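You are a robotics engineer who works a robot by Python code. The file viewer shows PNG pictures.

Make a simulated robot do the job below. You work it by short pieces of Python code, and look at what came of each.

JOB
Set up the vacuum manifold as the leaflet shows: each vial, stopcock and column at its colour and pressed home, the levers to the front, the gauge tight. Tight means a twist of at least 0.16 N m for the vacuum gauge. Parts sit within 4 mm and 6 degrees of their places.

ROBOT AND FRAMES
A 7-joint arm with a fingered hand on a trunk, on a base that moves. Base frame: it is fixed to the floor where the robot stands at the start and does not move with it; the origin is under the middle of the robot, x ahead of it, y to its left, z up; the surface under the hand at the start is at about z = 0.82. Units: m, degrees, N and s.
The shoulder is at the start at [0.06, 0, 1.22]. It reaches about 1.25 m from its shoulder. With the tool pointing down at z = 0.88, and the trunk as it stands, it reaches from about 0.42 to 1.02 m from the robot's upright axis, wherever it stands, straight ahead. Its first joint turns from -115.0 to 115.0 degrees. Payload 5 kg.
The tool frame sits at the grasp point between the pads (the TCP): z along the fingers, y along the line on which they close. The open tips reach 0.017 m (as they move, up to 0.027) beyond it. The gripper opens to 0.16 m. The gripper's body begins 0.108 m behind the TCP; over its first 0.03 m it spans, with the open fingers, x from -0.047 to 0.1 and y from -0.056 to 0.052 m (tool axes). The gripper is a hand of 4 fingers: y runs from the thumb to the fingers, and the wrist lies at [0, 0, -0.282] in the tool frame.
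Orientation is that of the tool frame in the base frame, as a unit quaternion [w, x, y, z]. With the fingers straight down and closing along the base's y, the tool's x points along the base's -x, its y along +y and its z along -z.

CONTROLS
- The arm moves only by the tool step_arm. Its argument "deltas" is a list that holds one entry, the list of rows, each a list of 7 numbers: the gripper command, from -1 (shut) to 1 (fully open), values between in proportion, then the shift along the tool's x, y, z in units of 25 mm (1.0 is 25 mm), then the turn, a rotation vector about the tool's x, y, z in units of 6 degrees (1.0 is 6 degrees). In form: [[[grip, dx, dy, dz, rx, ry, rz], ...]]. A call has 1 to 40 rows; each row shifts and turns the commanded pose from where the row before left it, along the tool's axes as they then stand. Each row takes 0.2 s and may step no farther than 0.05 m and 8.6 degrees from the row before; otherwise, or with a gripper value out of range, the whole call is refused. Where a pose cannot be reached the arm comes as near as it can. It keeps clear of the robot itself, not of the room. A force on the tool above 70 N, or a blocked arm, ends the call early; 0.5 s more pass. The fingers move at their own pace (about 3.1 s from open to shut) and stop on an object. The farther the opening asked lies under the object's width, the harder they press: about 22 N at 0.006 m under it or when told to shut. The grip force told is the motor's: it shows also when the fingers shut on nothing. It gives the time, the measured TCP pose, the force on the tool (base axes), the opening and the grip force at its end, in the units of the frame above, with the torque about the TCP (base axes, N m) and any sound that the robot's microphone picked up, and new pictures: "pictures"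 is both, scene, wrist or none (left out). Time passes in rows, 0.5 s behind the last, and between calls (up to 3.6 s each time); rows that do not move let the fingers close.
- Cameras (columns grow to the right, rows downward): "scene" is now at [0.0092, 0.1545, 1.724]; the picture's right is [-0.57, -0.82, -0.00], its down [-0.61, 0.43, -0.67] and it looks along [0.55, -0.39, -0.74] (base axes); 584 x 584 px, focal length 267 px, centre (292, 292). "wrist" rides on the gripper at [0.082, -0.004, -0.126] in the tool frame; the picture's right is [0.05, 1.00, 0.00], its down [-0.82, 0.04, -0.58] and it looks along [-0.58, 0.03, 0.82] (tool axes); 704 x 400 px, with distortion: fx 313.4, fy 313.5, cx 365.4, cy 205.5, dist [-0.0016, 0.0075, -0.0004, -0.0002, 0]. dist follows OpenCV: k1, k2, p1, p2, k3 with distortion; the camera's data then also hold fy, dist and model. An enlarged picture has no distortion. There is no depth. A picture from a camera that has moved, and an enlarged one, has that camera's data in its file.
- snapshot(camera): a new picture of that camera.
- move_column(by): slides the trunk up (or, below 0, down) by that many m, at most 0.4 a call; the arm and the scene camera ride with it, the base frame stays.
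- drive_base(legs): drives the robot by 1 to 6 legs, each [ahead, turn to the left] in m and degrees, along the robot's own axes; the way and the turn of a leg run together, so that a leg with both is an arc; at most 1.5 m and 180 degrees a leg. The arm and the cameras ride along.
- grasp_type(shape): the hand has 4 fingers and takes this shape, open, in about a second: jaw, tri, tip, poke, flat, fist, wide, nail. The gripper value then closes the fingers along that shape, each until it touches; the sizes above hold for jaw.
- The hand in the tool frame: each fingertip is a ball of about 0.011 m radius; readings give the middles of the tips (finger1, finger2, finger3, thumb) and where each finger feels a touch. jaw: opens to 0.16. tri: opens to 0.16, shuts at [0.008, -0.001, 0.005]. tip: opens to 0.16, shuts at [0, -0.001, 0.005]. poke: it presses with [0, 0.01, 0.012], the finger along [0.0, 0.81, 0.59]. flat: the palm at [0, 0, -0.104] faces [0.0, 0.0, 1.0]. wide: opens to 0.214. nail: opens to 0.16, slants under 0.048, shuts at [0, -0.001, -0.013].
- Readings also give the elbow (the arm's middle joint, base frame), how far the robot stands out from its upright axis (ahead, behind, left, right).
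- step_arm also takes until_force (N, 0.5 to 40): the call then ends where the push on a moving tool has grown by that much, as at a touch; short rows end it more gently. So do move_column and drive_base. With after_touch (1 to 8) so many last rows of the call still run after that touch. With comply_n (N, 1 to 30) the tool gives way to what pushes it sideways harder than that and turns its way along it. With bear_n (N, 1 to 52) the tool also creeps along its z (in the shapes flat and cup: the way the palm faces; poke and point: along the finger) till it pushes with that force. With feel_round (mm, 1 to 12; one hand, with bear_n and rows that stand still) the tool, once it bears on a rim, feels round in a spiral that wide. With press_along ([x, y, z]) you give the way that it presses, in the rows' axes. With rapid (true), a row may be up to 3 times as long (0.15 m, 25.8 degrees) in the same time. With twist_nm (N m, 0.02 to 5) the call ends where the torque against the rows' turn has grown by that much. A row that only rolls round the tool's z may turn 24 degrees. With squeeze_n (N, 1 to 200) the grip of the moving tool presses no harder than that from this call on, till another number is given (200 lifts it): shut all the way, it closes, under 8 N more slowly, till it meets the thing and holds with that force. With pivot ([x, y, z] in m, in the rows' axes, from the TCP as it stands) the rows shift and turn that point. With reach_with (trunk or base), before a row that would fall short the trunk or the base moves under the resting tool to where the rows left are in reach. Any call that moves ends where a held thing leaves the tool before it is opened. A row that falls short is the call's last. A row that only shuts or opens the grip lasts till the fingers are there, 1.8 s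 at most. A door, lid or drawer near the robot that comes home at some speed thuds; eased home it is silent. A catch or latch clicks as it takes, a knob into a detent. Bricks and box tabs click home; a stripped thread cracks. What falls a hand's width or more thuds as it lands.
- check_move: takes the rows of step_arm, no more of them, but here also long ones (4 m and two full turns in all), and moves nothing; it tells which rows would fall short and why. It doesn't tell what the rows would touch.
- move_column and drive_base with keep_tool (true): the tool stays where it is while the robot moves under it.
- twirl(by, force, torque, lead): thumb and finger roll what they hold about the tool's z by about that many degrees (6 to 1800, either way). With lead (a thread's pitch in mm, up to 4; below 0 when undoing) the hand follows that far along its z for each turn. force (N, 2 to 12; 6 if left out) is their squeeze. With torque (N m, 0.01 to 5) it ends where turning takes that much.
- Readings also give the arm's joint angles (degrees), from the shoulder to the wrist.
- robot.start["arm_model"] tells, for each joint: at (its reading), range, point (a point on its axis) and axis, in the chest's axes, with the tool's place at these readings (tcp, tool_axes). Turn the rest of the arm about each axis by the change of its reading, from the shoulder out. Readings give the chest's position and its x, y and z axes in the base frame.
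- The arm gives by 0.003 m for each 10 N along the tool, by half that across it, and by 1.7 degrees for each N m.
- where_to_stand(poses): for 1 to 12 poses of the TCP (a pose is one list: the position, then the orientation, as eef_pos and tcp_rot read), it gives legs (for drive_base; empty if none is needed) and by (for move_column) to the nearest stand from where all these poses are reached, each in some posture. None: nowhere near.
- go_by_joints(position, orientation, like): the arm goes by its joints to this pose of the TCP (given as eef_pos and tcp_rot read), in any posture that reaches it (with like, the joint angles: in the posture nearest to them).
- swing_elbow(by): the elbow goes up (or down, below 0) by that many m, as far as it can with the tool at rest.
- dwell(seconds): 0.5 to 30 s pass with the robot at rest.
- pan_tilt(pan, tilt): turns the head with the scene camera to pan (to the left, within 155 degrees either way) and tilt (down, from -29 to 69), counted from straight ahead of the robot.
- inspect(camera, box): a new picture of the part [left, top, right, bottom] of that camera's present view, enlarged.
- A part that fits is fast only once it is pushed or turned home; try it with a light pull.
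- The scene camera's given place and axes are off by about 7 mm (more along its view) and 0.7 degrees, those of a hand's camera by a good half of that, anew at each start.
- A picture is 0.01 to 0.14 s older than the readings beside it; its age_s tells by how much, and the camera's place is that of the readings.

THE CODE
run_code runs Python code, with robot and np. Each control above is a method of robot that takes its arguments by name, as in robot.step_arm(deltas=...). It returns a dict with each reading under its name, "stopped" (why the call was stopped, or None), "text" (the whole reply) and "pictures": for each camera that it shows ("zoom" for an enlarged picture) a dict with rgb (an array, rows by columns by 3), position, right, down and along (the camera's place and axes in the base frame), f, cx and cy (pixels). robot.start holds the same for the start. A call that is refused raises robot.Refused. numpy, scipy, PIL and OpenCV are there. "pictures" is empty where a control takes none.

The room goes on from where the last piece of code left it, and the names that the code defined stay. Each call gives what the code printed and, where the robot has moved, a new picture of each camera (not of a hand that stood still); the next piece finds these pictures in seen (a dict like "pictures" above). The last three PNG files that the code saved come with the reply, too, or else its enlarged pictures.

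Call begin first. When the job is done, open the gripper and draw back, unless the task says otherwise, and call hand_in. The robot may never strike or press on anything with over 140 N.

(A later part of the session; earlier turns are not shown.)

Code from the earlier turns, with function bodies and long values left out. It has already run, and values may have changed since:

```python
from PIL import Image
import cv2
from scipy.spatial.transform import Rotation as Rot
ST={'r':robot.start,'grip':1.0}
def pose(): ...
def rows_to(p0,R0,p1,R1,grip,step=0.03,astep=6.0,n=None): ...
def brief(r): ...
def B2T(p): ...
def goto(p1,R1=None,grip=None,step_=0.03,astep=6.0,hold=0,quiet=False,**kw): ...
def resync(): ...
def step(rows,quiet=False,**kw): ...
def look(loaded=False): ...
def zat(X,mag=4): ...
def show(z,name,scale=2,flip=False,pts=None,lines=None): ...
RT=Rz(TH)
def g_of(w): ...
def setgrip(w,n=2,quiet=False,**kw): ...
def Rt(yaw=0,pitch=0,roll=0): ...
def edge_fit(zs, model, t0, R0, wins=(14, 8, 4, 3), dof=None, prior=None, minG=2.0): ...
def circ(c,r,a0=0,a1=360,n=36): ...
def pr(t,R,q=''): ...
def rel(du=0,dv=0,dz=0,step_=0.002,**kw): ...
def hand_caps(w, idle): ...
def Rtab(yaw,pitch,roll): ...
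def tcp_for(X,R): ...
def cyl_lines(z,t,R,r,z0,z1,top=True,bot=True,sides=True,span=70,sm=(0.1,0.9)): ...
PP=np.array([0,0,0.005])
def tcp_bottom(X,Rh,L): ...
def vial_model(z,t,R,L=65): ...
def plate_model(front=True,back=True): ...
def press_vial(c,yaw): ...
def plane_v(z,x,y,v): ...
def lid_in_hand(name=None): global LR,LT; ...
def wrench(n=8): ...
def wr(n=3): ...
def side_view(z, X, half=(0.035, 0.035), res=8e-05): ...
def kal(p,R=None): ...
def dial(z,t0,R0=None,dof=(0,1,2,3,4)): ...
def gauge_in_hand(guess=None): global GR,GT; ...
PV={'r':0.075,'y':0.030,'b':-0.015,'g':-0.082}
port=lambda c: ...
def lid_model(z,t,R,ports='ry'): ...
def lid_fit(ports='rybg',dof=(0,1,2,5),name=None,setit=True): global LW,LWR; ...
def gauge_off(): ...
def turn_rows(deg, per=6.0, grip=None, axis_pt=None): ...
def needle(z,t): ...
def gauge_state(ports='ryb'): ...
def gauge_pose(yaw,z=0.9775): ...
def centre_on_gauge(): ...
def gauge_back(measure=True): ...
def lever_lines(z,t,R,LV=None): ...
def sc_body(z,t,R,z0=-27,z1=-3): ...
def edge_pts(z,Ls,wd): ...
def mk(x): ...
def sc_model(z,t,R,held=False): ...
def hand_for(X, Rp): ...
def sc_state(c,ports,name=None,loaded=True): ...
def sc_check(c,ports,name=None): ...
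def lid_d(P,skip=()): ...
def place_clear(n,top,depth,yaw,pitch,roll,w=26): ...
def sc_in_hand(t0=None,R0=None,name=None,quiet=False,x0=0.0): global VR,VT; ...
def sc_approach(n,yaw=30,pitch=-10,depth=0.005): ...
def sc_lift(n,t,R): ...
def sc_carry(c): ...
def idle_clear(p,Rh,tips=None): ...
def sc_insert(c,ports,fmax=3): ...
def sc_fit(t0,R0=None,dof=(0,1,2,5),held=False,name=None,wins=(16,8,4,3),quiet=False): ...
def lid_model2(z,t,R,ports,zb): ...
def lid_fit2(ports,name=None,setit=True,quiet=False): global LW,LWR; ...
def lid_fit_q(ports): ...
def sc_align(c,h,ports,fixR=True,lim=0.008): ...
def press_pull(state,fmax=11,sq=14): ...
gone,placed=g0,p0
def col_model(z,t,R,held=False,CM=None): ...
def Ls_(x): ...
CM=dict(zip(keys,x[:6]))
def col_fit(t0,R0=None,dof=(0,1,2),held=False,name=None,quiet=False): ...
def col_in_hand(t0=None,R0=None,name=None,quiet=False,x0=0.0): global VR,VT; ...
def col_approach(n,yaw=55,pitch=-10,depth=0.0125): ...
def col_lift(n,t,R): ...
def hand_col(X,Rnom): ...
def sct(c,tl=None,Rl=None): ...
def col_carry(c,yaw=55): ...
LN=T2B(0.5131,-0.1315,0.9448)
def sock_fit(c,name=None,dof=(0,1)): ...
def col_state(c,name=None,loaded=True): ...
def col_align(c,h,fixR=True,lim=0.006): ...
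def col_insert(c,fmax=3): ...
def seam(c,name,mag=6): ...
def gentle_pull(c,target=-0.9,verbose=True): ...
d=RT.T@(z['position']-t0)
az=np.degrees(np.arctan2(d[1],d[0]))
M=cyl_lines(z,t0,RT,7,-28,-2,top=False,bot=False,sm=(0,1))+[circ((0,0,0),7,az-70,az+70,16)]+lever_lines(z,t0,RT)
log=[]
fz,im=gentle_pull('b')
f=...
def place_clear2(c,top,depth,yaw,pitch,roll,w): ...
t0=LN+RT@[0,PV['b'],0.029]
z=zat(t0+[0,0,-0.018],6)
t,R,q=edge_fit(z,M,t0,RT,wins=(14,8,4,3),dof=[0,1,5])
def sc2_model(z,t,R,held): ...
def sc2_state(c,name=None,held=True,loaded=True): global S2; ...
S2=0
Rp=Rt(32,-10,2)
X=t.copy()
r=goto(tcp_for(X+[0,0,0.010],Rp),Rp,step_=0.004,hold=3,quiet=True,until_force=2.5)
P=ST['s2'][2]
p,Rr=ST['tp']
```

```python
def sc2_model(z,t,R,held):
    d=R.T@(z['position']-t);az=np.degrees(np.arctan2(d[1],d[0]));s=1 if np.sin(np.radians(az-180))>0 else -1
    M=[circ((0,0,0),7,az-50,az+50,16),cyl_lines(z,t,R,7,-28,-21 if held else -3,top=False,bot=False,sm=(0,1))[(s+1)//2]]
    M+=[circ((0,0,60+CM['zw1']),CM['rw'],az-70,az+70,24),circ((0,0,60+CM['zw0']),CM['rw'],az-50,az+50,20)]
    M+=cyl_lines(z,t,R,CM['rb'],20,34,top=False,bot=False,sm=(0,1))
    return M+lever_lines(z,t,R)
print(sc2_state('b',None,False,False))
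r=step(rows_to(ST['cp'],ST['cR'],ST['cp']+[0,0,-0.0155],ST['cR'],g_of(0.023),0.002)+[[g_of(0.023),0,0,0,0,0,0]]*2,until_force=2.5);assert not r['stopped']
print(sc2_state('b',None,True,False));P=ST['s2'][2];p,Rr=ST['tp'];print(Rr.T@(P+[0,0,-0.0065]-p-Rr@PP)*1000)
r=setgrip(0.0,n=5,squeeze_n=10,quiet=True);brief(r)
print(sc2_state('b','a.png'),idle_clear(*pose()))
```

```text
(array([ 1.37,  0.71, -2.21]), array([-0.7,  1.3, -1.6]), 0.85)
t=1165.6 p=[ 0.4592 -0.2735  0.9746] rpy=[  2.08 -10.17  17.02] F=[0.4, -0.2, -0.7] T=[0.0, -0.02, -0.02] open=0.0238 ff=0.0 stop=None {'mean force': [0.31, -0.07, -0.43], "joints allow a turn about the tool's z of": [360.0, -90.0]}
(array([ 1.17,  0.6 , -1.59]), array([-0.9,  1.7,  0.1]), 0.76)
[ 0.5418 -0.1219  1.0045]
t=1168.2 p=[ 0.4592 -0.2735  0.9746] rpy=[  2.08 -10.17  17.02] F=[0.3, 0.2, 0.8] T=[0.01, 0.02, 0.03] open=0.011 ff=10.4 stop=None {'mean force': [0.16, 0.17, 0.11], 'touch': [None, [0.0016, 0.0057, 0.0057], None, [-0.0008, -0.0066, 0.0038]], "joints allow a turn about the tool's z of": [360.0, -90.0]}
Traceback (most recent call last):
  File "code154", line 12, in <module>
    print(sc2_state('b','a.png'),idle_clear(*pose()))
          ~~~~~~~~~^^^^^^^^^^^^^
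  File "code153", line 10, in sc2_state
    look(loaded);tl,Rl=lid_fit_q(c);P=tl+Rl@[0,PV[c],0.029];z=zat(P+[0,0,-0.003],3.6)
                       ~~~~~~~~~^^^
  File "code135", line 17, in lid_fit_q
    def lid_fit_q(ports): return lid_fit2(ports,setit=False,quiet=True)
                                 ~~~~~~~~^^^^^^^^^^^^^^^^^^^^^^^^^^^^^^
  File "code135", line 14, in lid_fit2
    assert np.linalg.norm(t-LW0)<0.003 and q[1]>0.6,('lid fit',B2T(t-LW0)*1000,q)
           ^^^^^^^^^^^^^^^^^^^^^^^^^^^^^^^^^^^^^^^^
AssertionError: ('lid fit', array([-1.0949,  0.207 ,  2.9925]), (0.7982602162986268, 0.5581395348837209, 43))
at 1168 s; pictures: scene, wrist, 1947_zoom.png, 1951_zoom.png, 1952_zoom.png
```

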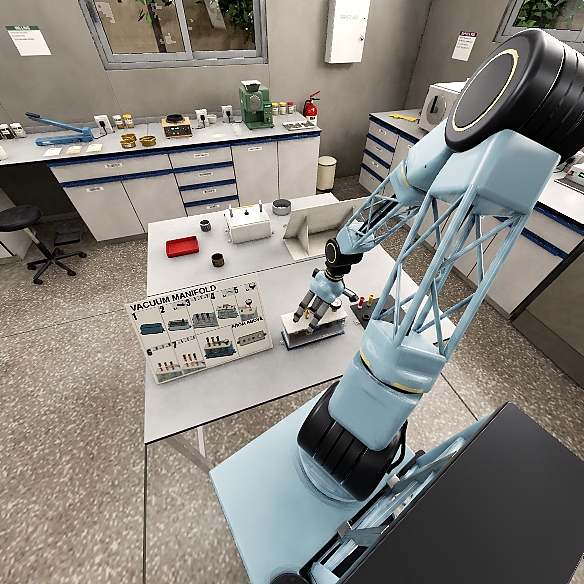

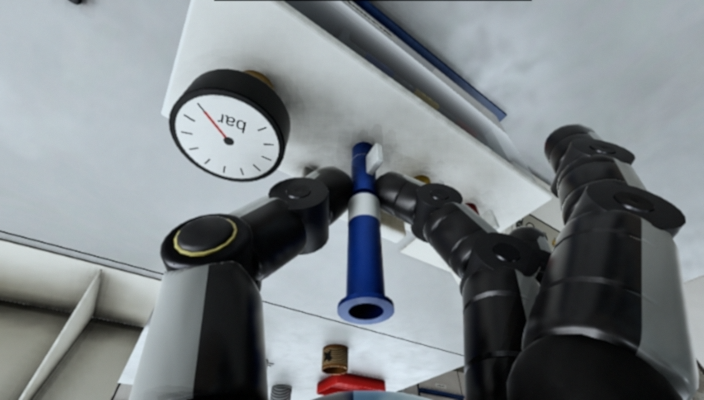

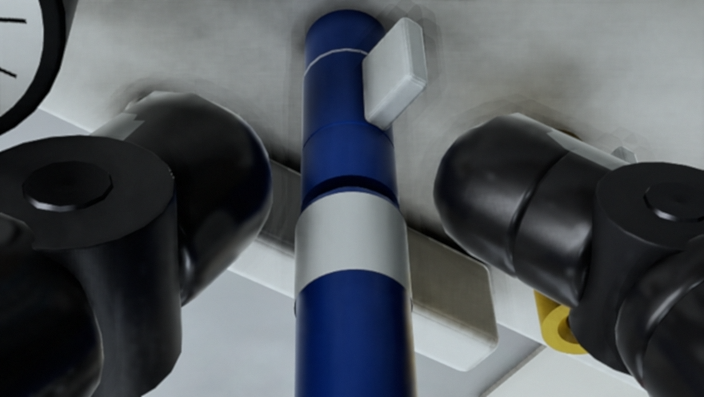

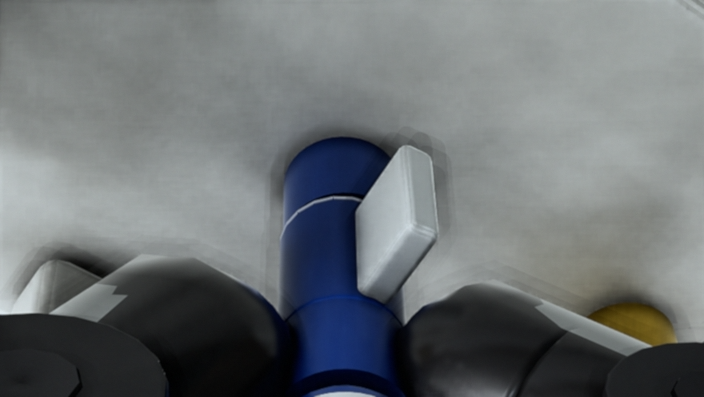

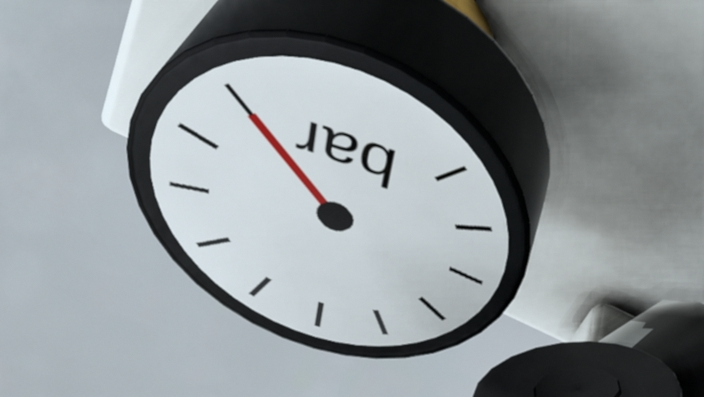

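```python
LW=LN.copy();LWR=RT.copy();LW0=LN.copy()
def sc2_state(c,name=None,held=True,loaded=True):
    global S2
    look(loaded);P=LN+RT@[0,PV[c],0.029];z=zat(P+[0,0,-0.003],3.6);best=None
    for dz in (0,0.002,-0.002):
        t,R=P+[0,0,dz],RT@Rot.from_euler('z',S2,degrees=True).as_matrix()
        t,R,q=edge_fit(z,sc2_model(z,t,R,held),t,R,wins=(16,10),dof=[0,1,5])
        t,R,q=edge_fit(z,sc2_model(z,t,R,held),t,R,wins=(10,6,4,3),dof=[0,1,3,4,5])
        if best is None or q[1]*q[2]>best[0]: best=(q[1]*q[2],t,R,q)
    _,t,R,q=best
    if name: show(z,name,1.5,True,lines=[t+L@R.T for L in sc2_model(z,t,R,held)])
    e=Rot.from_matrix(RT.T@R).as_euler('xyz',degrees=True);S2=e[2];ST['s2']=(t,R,P)
    return (B2T(t-P)*1000).round(2),e.round(1),round(q[1],2)
S2=4
print(sc2_state('b','a.png',True,False),idle_clear(*pose()))
```

```text
(array([1.76, 0.24, 0.  ]), array([0.4, 1.1, 5.9]), 0.82) [35.1, 7.8]
at 1168 s; pictures: a.png
```

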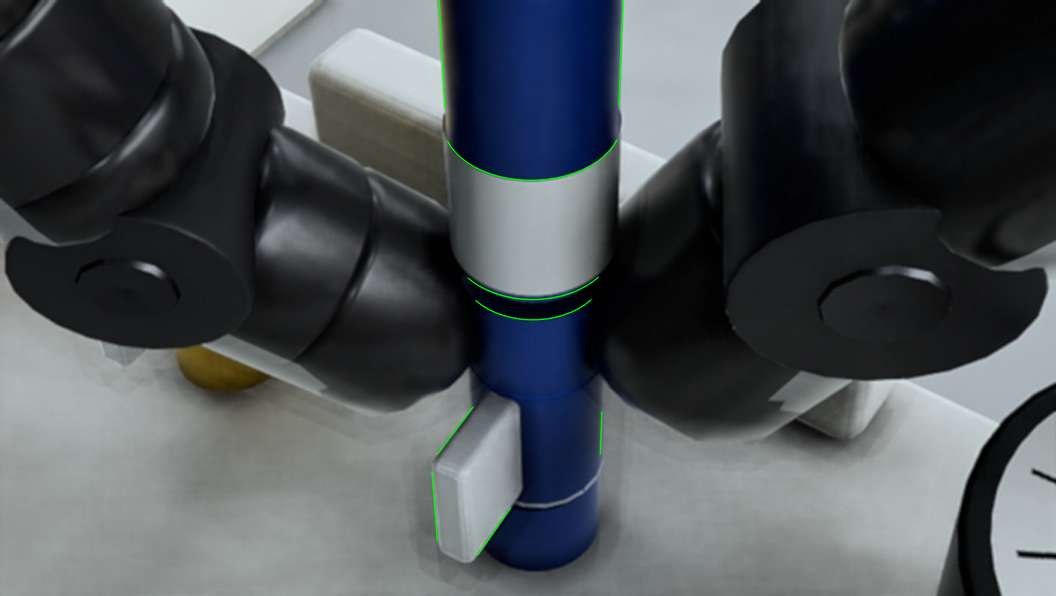

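```python
r=step(turn_rows(4.5,per=1,axis_pt=PP)+[[ST['grip'],0,0,0,0,0,0]]*3,quiet=True);print(B2T(r['mean force']).round(2))
S2=1.5;print(sc2_state('b',None,True,False),idle_clear(*pose()))
r=setgrip(0.0,n=3,squeeze_n=13,quiet=True);print(sc2_state('b',None,True,False),idle_clear(*pose()))
def press(fmax):
    log=[];f=np.zeros(3)
    for i in range(20):
        c=np.clip(f[:2]*0.15,-0.25,0.25)
        r=rel(du=c[0],dv=c[1],dz=-0.7,step_=0.0007,hold=3,quiet=True);f=B2T(r['mean force']);log.append(f.round(1).tolist())
        if f[2]>fmax or np.hypot(f[0],f[1])>3: break
    print('press',log,r.get('sound'))
press(9.5);print(sc2_state('b'),idle_clear(*pose()))
fz,im=gentle_pull('b',-0.8);print(sc2_state('b','a.png'))
```

```text
[-0.16  0.64  0.61]
(array([2.05, 0.  , 0.  ]), array([1. , 1.4, 1.4]), 0.8) [31.5, 0.4]
(array([ 3.31,  1.27, -2.  ]), array([-0.5,  1.8,  0.9]), 0.82) [31.5, 0.5]
press [[-0.5, 0.8, 0.1], [0.2, 0.7, 0.9], [0.2, 0.7, 3.5], [0.4, 0.4, 3.3], [0.1, 0.1, 5.7], [-0.5, 0.4, 8.1], [-0.3, 0.4, 8.0], [-0.4, 0.4, 9.0], [-0.7, 0.6, 11.0]] None
(array([ 2.04,  1.13, -2.  ]), array([-0.9,  2. ,  1.2]), 0.83) [28.8, 0.4]
[7.3, 6.4, 3.5, 3.5, 3.5, 1.7, 1.4, 1.6, 1.3, 1.2, 1.5, 0.9, 0.7, 0.1, 0.2, -0.1, -0.0, 0.0, -0.1, 0.0, 0.1, -0.1, 0.1] hold [-0.34 -0.01 -0.06]
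(array([1.84, 0.85, 0.  ]), array([-0.8,  1.9,  1.9]), 0.81)
at 1218 s; pictures: scene, wrist, a.png
```

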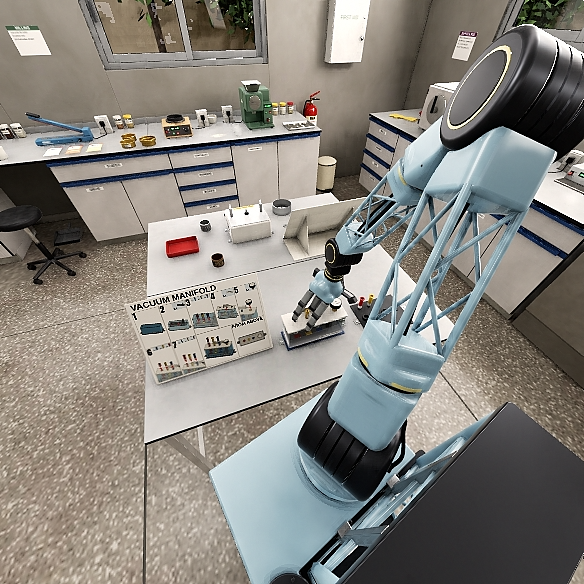

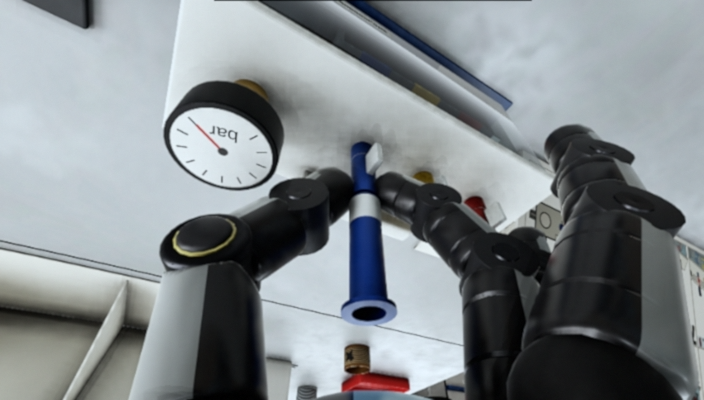

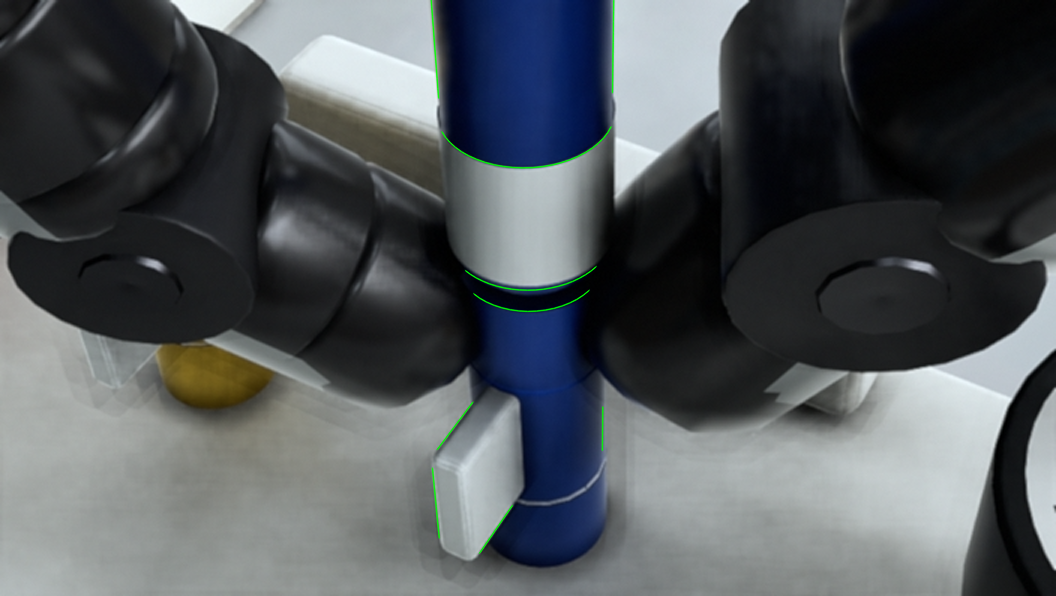

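```python
ims=[]
for i in range(8):
    r=rel(dz=0.3,step_=0.0003,hold=8,quiet=True);f=B2T(r['mean force']);look(True);ims.append(seam('b',None));print(f.round(2),r['eef_pos'][2],r['touch'])
    if f[2]<-0.9: break
print(wrench(5))
Image.fromarray(np.hstack(ims[-6:])).save('a.png')
```

```text
[-0.01 -0.02 -0.05] 0.9737 [None, [-0.0002, 0.0057, 0.0054], None, [-0.0012, -0.0086, 0.0032]]
[ 0.17  0.16 -2.54] 0.9744 [None, [0.0, 0.0062, 0.0046], None, [-0.0009, -0.0072, 0.0049]]
(array([-0.0006,  0.0102, -2.566 ]), array([-0.0044,  0.0009, -0.004 ]))
at 1224 s; pictures: scene, wrist, a.png
```

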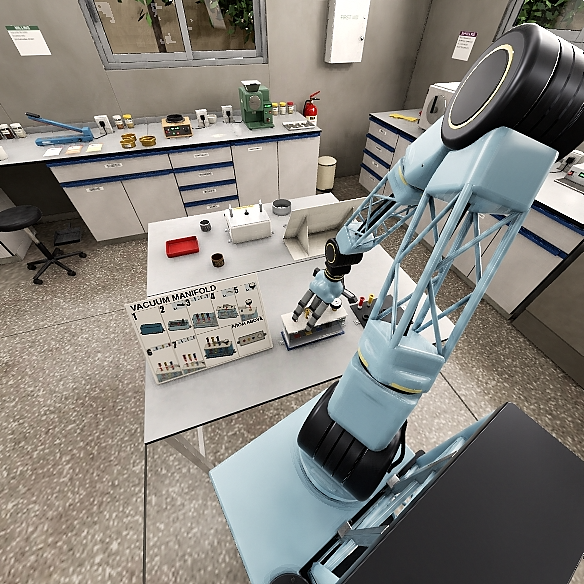

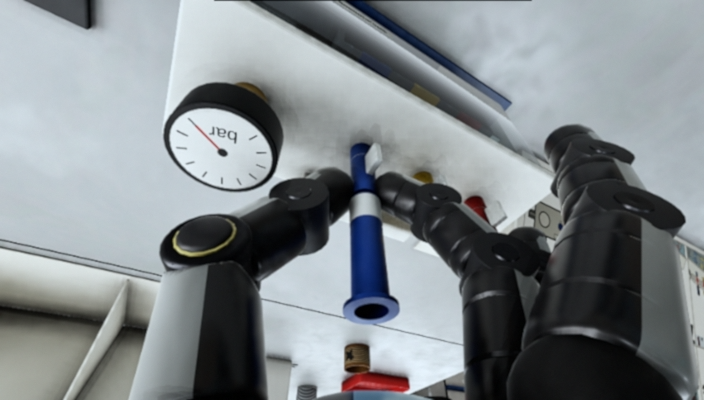

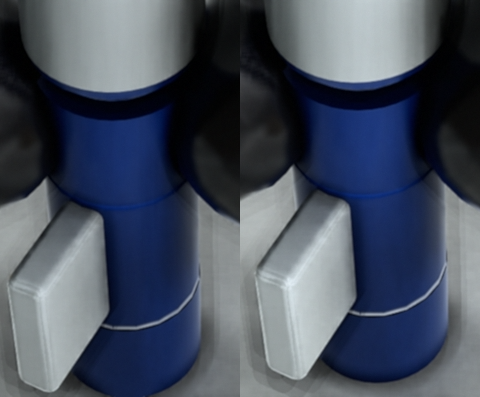

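```python
press(8.5)
def unload(to=3.0):
    f=B2T(ST['r']['mean force'])
    for i in range(10):
        if f[2]<=to: break
        r=rel(dz=min(1.2,max(0.4,(f[2]-to)/5)),step_=0.0006,hold=3,quiet=True);f=B2T(r['mean force'])
    print('unloaded to',f.round(2))
unload(3.6)
r=setgrip(0.023,n=4,quiet=True);resync();brief(r)
X=LN+RT@[0,PV['b'],0.029]
r=goto(tcp_for(X+[0,0,0.012],Rp),Rp,grip=g_of(0.025),step_=0.003,hold=1,quiet=True,until_force=2.5);assert not r['stopped']
Rq=Rt(45,-10,2)
r=goto(tcp_for(X+[0,0,0.030],Rq),Rq,step_=0.003,astep=3,hold=3,quiet=True,until_force=2.5);assert not r['stopped']
S2=0;print(sc2_state('b','a.png',False,False));t,R,P=ST['s2'];p,Rr=ST['tp'];print(Rr.T@(t+R@[0,0,0.03]-p-Rr@PP)*1000)
```

```text
press [[-0.5, -0.0, -2.8], [-0.0, 0.3, -2.3], [-0.2, 0.3, -2.7], [-0.1, 0.5, -2.0], [-0.6, 0.5, -0.4], [-0.3, 0.5, -0.1], [-0.4, 0.5, 2.2], [0.0, 0.4, 3.1], [-0.3, 0.4, 5.5], [-0.3, 0.7, 5.4], [-0.6, 0.6, 8.3], [-0.4, 0.7, 8.2], [-0.9, 0.3, 8.8]] None
unloaded to [-0.15  0.49  3.49]
t=1245.8 p=[ 0.4575 -0.2733  0.969 ] rpy=[  2.13 -10.05  12.61] F=[-0.1, 0.7, 0.7] T=[-0.03, 0.01, 0.0] open=0.0232 ff=0.1 stop=None {'mean force': [0.13, -0.17, 0.08], "joints allow a turn about the tool's z of": [360.0, -90.0]}
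(array([-0.19, -0.15,  0.  ]), array([-0.2,  0.6,  1.9]), 0.83)
[ 0.0801  0.2641 -0.5189]
at 1251 s; pictures: scene, wrist, a.png
```

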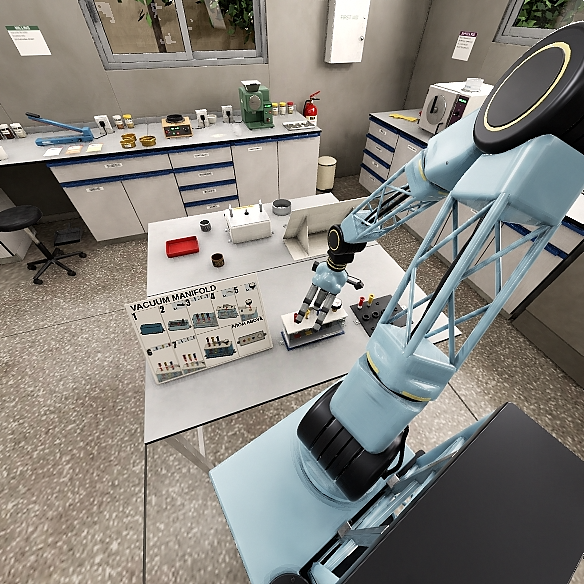

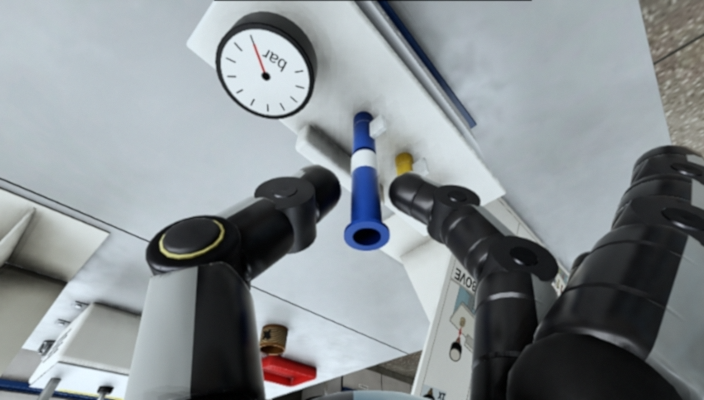

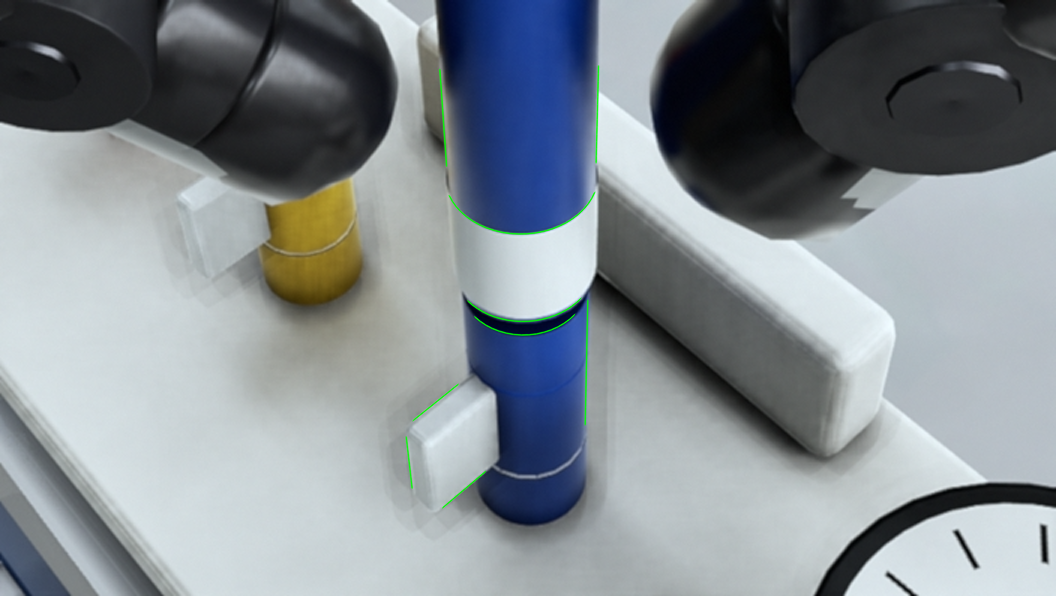

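```python
def slide_test(c,sq=1,n=6,w=0.025):
    r=setgrip(0.0,n=6,squeeze_n=sq,quiet=True)
    for i in range(6):
        if r['finger_force']>0.5*sq and r['opening']<0.0165: break
        r=step([[-1,0,0,0,0,0,0]]*4,quiet=True)
    print('open',r['opening'],'ff',r['finger_force'],B2T(r['mean force']).round(2),r.get('touch'));look();ims=[seam(c,None)];log=[]
    for i in range(n):
        r=rel(dz=1.2,step_=0.0004,hold=6,quiet=True);f=B2T(r['mean force']);log.append(f.round(1).tolist())
        if f[2]<-2.3 or r['stopped']: print(r['stopped']);break
    print(log,wrench(4)[0].round(2));look();ims.append(seam(c,None))
    r=setgrip(w,n=4,quiet=True,squeeze_n=10);resync();look();ims.append(seam(c,None))
    return ims
ims=slide_test('b');Image.fromarray(cv2.resize(np.hstack(ims),None,fx=1.5,fy=1.5)).save('a.png')
```

```text
open 0.0123 ff 1.2 [-0.14  0.21  0.01] [None, [0.0012, 0.0085, 0.0057], None, [0.0002, -0.0076, 0.0049]]
[[-0.1, 0.1, -0.0], [0.1, -0.1, -0.3], [0.1, 0.1, 0.2], [-0.1, -0.0, -0.1], [-0.2, -0.2, -0.0], [0.1, 0.0, -0.5]] [ 0.09 -0.03 -0.11]
at 1269 s; pictures: scene, wrist, a.png
```

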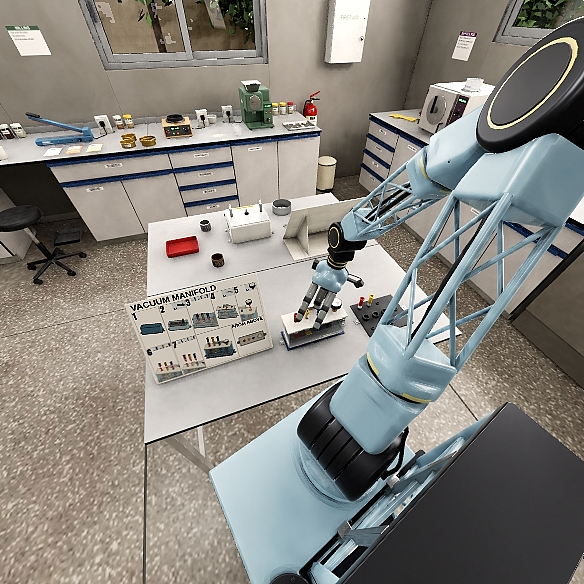

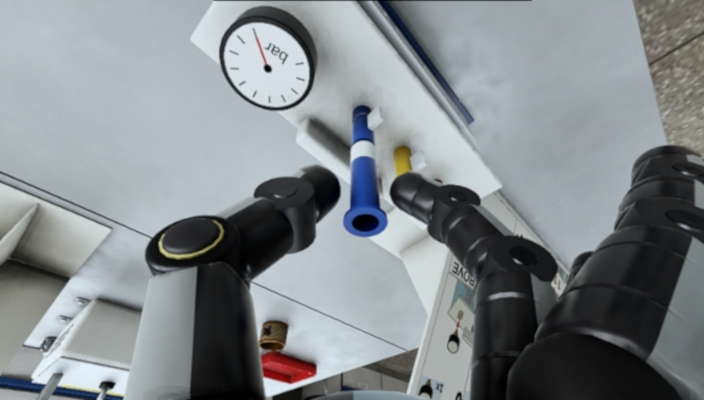

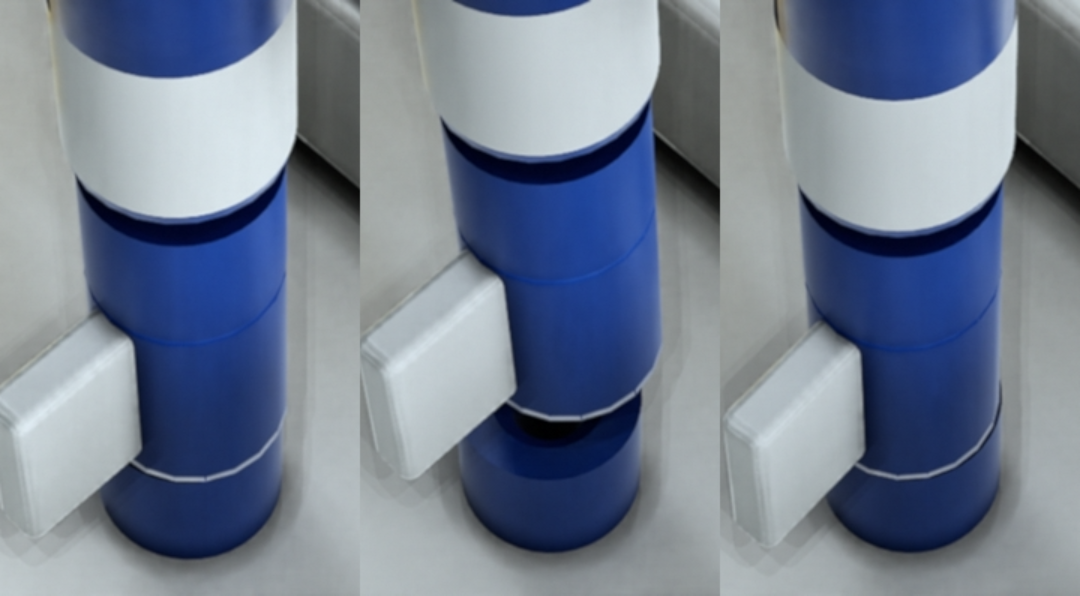

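```python
S2=0;print(sc2_state('b',None,False,False))
t,R,P=ST['s2'];p,Rr=ST['tp'];top=t+R@[0,0,0.06]
r=setgrip(0.032,n=3,quiet=True)
r=goto(ST['cp']+(top-p-Rr@PP)*[1,1,0]+[0,0,0.055],step_=0.004,quiet=True,until_force=2.5);assert not r['stopped']
rel(dz=15,step_=0.01,quiet=True)
for yaw,pitch in ((22,0),(22,5),(25,0),(25,10)):
    print(yaw,pitch,[place_clear2(c,29,5,yaw,pitch,2,22) for c in 'ryb'])
Rp=Rt(24,0,2);X=LN+RT@[0,PV['r'],0.029]
goto(X*[1,1,0]+[0,0,ST['cp'][2]],Rp,grip=g_of(0.022),quiet=True)
goto(tcp_for(X+[0,0,0.02],Rp),Rp,step_=0.012,hold=3,quiet=True)
look();t,R,q=sc_fit(X,dof=(0,1,5),name='a.png')
```

```text
(array([ 0.75,  0.59, -2.  ]), array([-0.3,  0.8,  7.3]), 0.92)
22 0 [(3.1, [0.0, -31.0, -8.0]), (-3.5, [0.0, -42.0, -26.0]), (-6.2, [-30.0, 92.0, -1.0])]
22 5 [(3.8, [0.0, -29.0, -6.0]), (-1.0, [0.0, -41.0, -23.0]), (-7.8, [-30.0, 92.0, -1.0])]
25 0 [(4.3, [0.0, -31.0, -8.0]), (-1.2, [0.0, -42.0, -26.0]), (-3.1, [-30.0, 92.0, -1.0])]
25 10 [(5.6, [0.0, -29.0, -6.0]), (1.9, [0.0, 34.0, -6.0]), (-6.4, [-30.0, 90.0, -6.0])]
sc [512.2 -56.6 973.8] [ 0.    0.   -0.01] (0.30084139904689056, 0.8923076923076924, 130)
at 1278 s; pictures: scene, wrist, a.png
```

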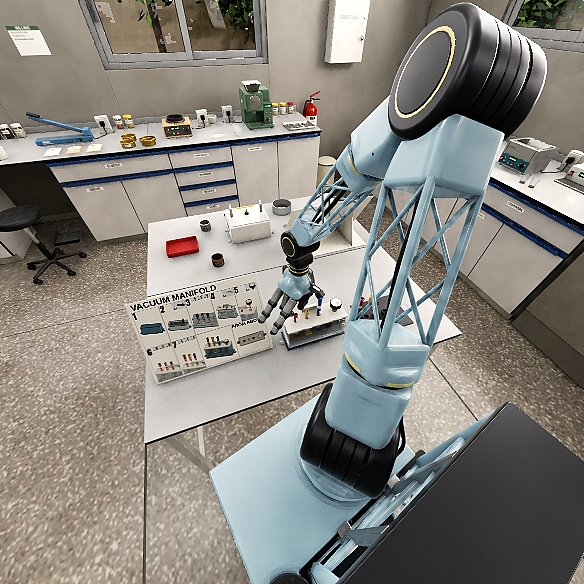

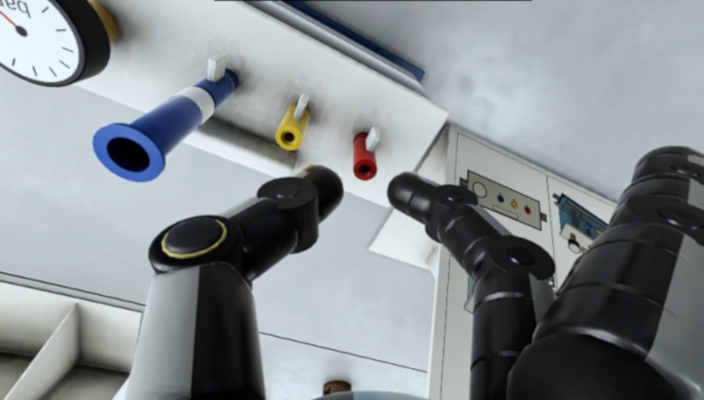

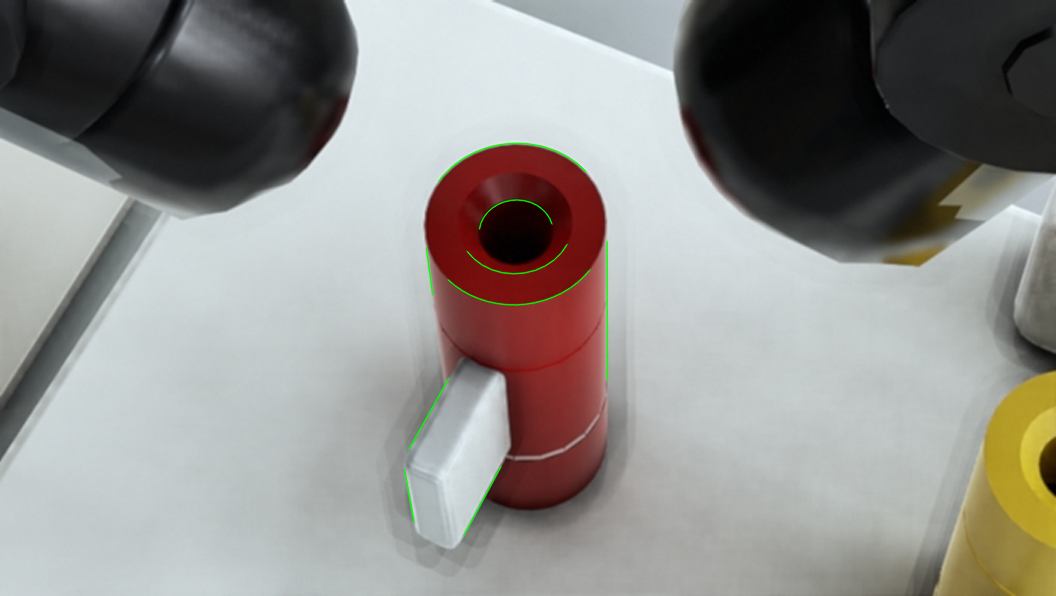

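```python
def light_pull(c,sq=1,n=3):
    r=setgrip(0.0,n=6,squeeze_n=sq,quiet=True)
    for i in range(6):
        if r['finger_force']>0.5*sq and r['opening']<0.0165: break
        r=step([[-1,0,0,0,0,0,0]]*4,quiet=True)
    print('open',r['opening'],'ff',r['finger_force'],B2T(r['mean force']).round(2),r.get('touch'));look();ims=[seam(c,None)];log=[]
    for i in range(n):
        r=rel(dz=1.0,step_=0.0004,hold=6,quiet=True);f=B2T(r['mean force']);log.append(f.round(1).tolist())
        if f[2]<-1.5 or r['stopped']: print(r['stopped']);break
    print(log,wrench(5)[0].round(2));look();ims.append(seam(c,None))
    Image.fromarray(cv2.resize(np.hstack(ims),None,fx=1.5,fy=1.5)).save('a.png')
r=goto(tcp_for(t+[0,0,-0.0055],Rp),Rp,step_=0.003,hold=3,quiet=True,until_force=2.5);assert not r['stopped']
look();t,R,q=sc_fit(t,dof=(0,1,5));p,Rr=ST['tp'];e=t+[0,0,-0.0055]-p-Rr@PP;print(Rr.T@e*1000)
if np.linalg.norm(e[:2])>0.0006: goto(ST['cp']+e*[0.8,0.8,0],hold=2,quiet=True)
light_pull('r')
```

```text
sc [512.7 -56.7 973.8] [ 0.    0.   -0.07] (0.27666066992422994, 0.7851239669421488, 121)
[ 0.0972 -0.0319  0.5613]
open 0.0107 ff 0.8 [-0.06  0.48  0.17] [None, [-0.0001, 0.006, 0.0051], None, [-0.0006, -0.0072, 0.0048]]
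[[-0.3, 0.4, 0.0], [-0.2, 0.2, 0.0], [-0.1, 0.2, -1.0]] [-0.11  0.24 -0.78]
at 1292 s; pictures: scene, wrist, a.png
```

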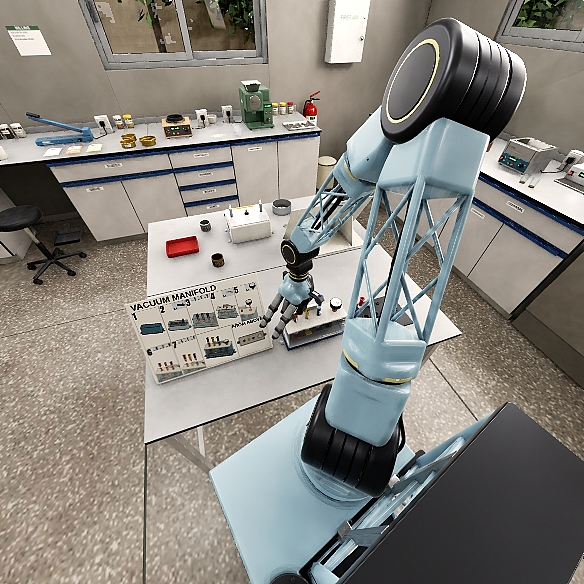

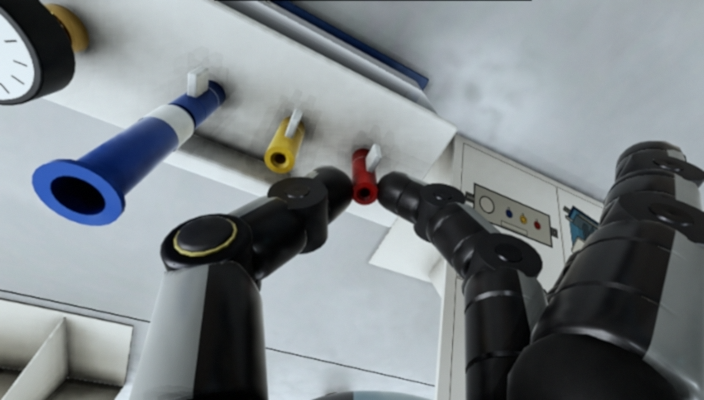

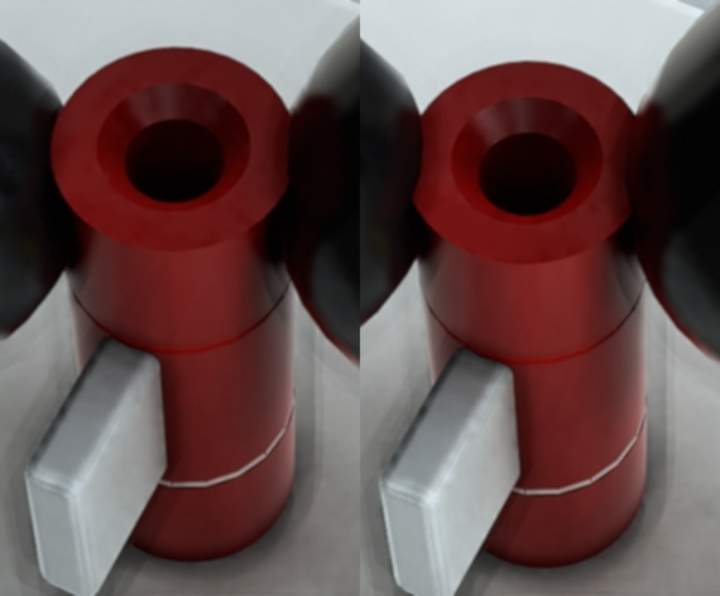

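```python
rel(dz=-1.0,hold=1,quiet=True)
r=setgrip(0.021,n=4,quiet=True,squeeze_n=10);resync()
rel(dz=25,step_=0.004,hold=3,quiet=True,until_force=2.5)
look();sc_fit(LN+RT@[0,PV['r'],0.029],dof=(0,1,5));sc_fit(LN+RT@[0,PV['y'],0.029],dof=(0,1,5))
for pitch in (-10,-15,-20,-25):
    print(pitch,[(yaw,place_clear2('b',29,8,yaw,pitch,2,11),place_clear2('b',29,6,yaw,pitch,2,22)[0]) for yaw in (27,30,34)])
```

```text
sc [512.6 -56.8 973.8] [ 0.    0.   -0.22] (0.27752787704065174, 0.9076923076923077, 130)
sc [ 512.9 -101.9  973.8] [0.  0.  0.7] (0.23637512194312787, 0.9185185185185185, 135)
-10 [(27, (1.4, [-30.0, 94.0, 2.0]), 2.1), (30, (4.1, [-30.0, 95.0, 5.0]), 5.6), (34, (7.4, [-30.0, 95.0, 5.0]), 6.3)]
-15 [(27, (2.9, [-30.0, 95.0, 5.0]), 3.2), (30, (5.6, [0.0, -35.0, -23.0]), 4.2), (34, (6.9, [0.0, -35.0, -23.0]), 5.7)]
-20 [(27, (3.3, [0.0, -35.0, -23.0]), 1.8), (30, (3.9, [0.0, -35.0, -23.0]), 2.7), (34, (5.0, [0.0, -35.0, -23.0]), 4.1)]
-25 [(27, (1.7, [0.0, -35.0, -23.0]), 0.4), (30, (2.2, [0.0, -35.0, -23.0]), 1.1), (34, (3.2, [0.0, -35.0, -23.0]), 2.4)]
at 1297 s; pictures: scene, wrist, 2100_zoom.png, 2101_zoom.png
```

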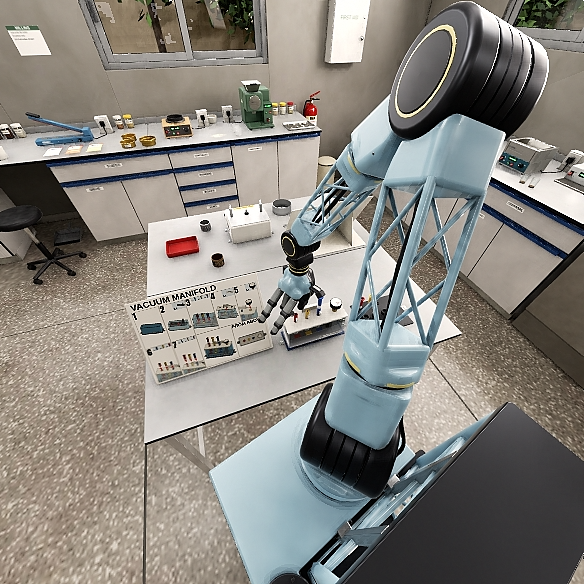

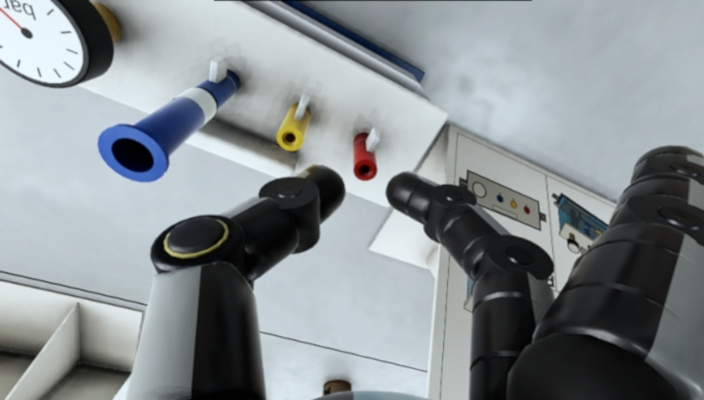

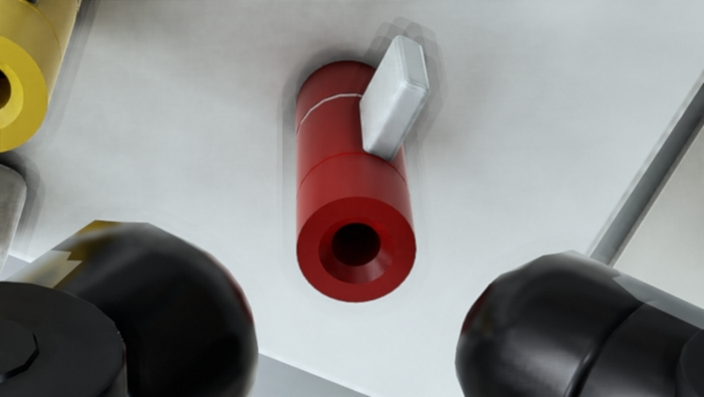

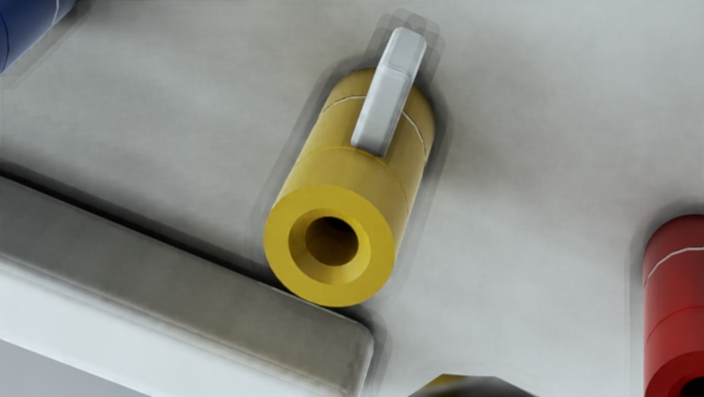

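```python
def to_stopcock(c,yaw,pitch,depth=0.0055,w=0.022):
    global S2
    Rp=Rt(yaw,pitch,2);X=LN+RT@[0,PV[c],0.029]
    if np.linalg.norm((ST['cp']+ST['cR']@PP-X)[:2])>0.006:
        if ST['cp'][2]<1.075: rel(dz=(1.075-ST['cp'][2])*1000,step_=0.015,quiet=True)
        goto(tcp_for(X+[0,0,0.096],Rp),Rp,grip=g_of(0.032),quiet=True,hold=2)
        r=goto(tcp_for(X+[0,0,0.076],Rp),Rp,quiet=True,hold=3,step_=0.01)
        look();t,R,q=col_fit(X+[0,0,0.06],dof=(0,1,3,4));d=(t-X)*[1,1,0];assert np.linalg.norm(d)<0.004
        r=goto(tcp_for(X+d+[0,0,0.04],Rp),Rp,step_=0.004,quiet=True,until_force=2.5);assert not r['stopped']
    r=goto(tcp_for(X+[0,0,0.016],Rp),Rp,grip=g_of(0.026),step_=0.004,astep=3,hold=3,quiet=True,until_force=2.5);assert not r['stopped']
    print(sc2_state(c,None,False,False));t,R,P=ST['s2'];t[2]=P[2]
    r=goto(tcp_for(t+[0,0,-depth],Rp),Rp,grip=g_of(w),step_=0.002,hold=3,quiet=True,until_force=2.5);assert not r['stopped']
    for i in range(2):
        look();ts,q=sock_fit2(c);p,Rr=ST['tp'];e=ts+[0,0,-depth]-p-Rr@PP;print('err tool',(Rr.T@e*1000).round(2),np.round(q,2))
        if np.linalg.norm(e[:2])<0.0007: break
        goto(ST['cp']+e*[0.8,0.8,0],hold=2,quiet=True)
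def sock_fit2(c,name=None):
    t0=LN+RT@[0,PV[c],0.029];z=zat(t0+[0,0,-0.018],4.5)
    d=RT.T@(z['position']-t0);az=np.degrees(np.arctan2(d[1],d[0]))
    M=cyl_lines(z,t0,RT,7,-38,-2,top=False,bot=False,sm=(0,1))+[circ((0,0,-40),7,az-10,az+75,24),circ((0,0,0),7,az-60,az+60,16)]
    t,R,q=edge_fit(z,M,t0,RT,wins=(14,8,4,3),dof=[0,1])
    if name: show(z,name,1.5,True,lines=[t+L@R.T for L in M])
    assert np.linalg.norm(t-t0)<0.003
    return t,q
S2=7;to_stopcock('b',37,-15)
r=setgrip(0.0,n=5,squeeze_n=10,quiet=True);brief(r)
print(sc2_state('b','a.png',True,False),idle_clear(*pose()))
```

```text
col [ 513.6 -146.2 1033.8] [-0.03  0.08  0.  ] [  0.24   0.9  160.  ]
(array([ 1.98,  1.19, -2.  ]), array([-0.8,  1.6,  6.7]), 0.74)
err tool [ 1.17 -0.6   0.13] [ 0.62  0.64 58.  ]
err tool [ 0.5   0.08 -0.1 ] [ 0.22  0.77 53.  ]
t=1312.7 p=[ 0.4577 -0.2737  0.9727] rpy=[  1.88 -15.11  21.96] F=[0.0, 0.4, 0.3] T=[-0.02, 0.03, 0.04] open=0.0098 ff=10.1 stop=None {'mean force': [-0.3, 0.42, -0.21], 'touch': [None, [0.0001, 0.0066, 0.006], None, [-0.0011, -0.0068, 0.0043]], "joints allow a turn about the tool's z of": [360.0, -80.0]}
(array([ 2.83,  1.72, -2.  ]), array([-1.3,  1.9, 10.5]), 0.8) [36.1, 14.1]
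at 1313 s; pictures: scene, wrist, a.png
```

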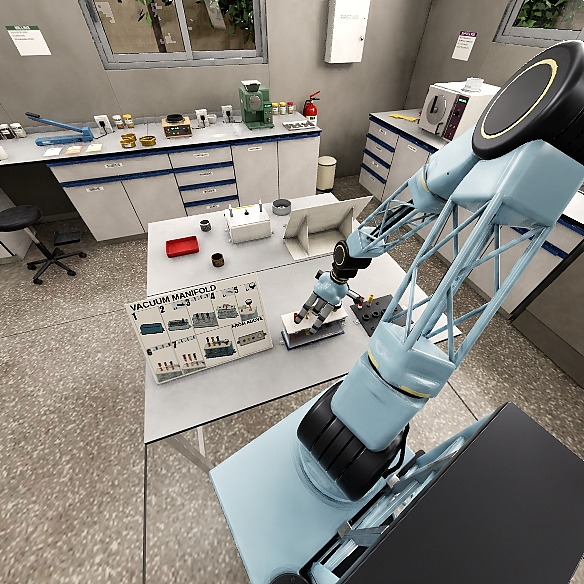

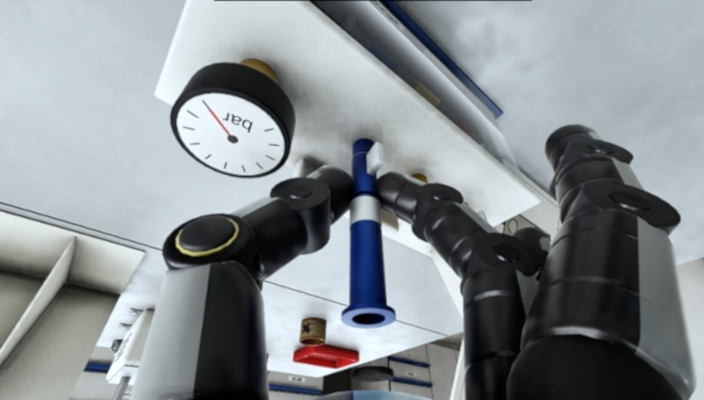

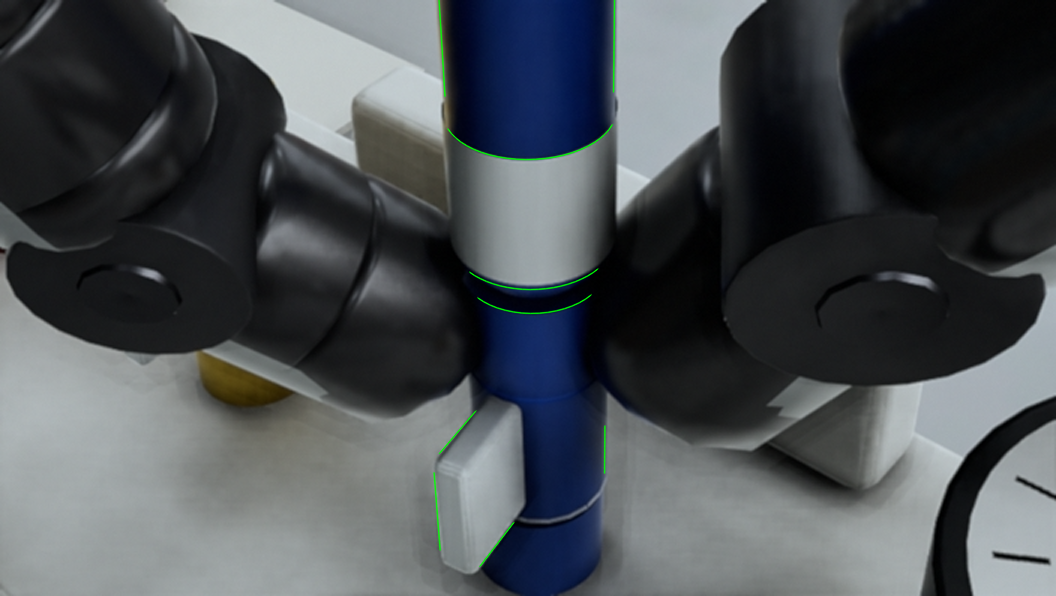

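```python
r=step(turn_rows(9.7,per=1.5,axis_pt=PP)+[[ST['grip'],0,0,0,0,0,0]]*3,quiet=True);print(B2T(r['mean force']).round(2))
S2=1;s=sc2_state('b',None,True,False);print(s,idle_clear(*pose()))
assert abs(s[1][2])<3
r=setgrip(0.0,n=3,squeeze_n=13,quiet=True);print(idle_clear(*pose()))
press(10.5);print(sc2_state('b'),idle_clear(*pose()));print(wrench(3))
unload(3.6)
r=setgrip(0.021,n=4,quiet=True);resync();brief(r)
print(sc2_state('b','a.png',True,False))
```

```text
[ 0.1   0.53 -0.14]
(array([1.77, 0.48, 0.  ]), array([-0.2,  1.5,  2.1]), 0.78) [27.8, 2.4]
[27.8, 2.4]
press [[-0.4, 0.1, 0.0], [-0.3, 0.2, 0.0], [0.1, -0.1, -0.3], [1.4, 0.5, 2.5], [1.0, 1.2, 3.5], [0.6, 0.7, 5.8], [0.2, 0.6, 6.3], [0.6, 0.7, 9.0], [-0.6, -1.0, 9.6], [-0.5, 0.5, 11.8]] None
(array([ 2.72,  1.14, -2.  ]), array([-1.1,  2.6,  1.9]), 0.81) [25.3, 0.7]
(array([ 0.0942,  0.2941, 11.9267]), array([ 0.0606,  0.0058, -0.0067]))
unloaded to [0.07 0.47 1.41]
t=1336.9 p=[ 0.4577 -0.2746  0.9718] rpy=[  1.85 -15.    12.39] F=[-0.1, 0.2, -0.3] T=[0.0, -0.01, -0.02] open=0.0214 ff=0.0 stop=None {'mean force': [-0.02, -0.35, 0.2], "joints allow a turn about the tool's z of": [360.0, -90.0]}
(array([ 3.66,  1.67, -2.  ]), array([-0. ,  0.6,  5.5]), 0.87)
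at 1337 s; pictures: scene, wrist, a.png
```

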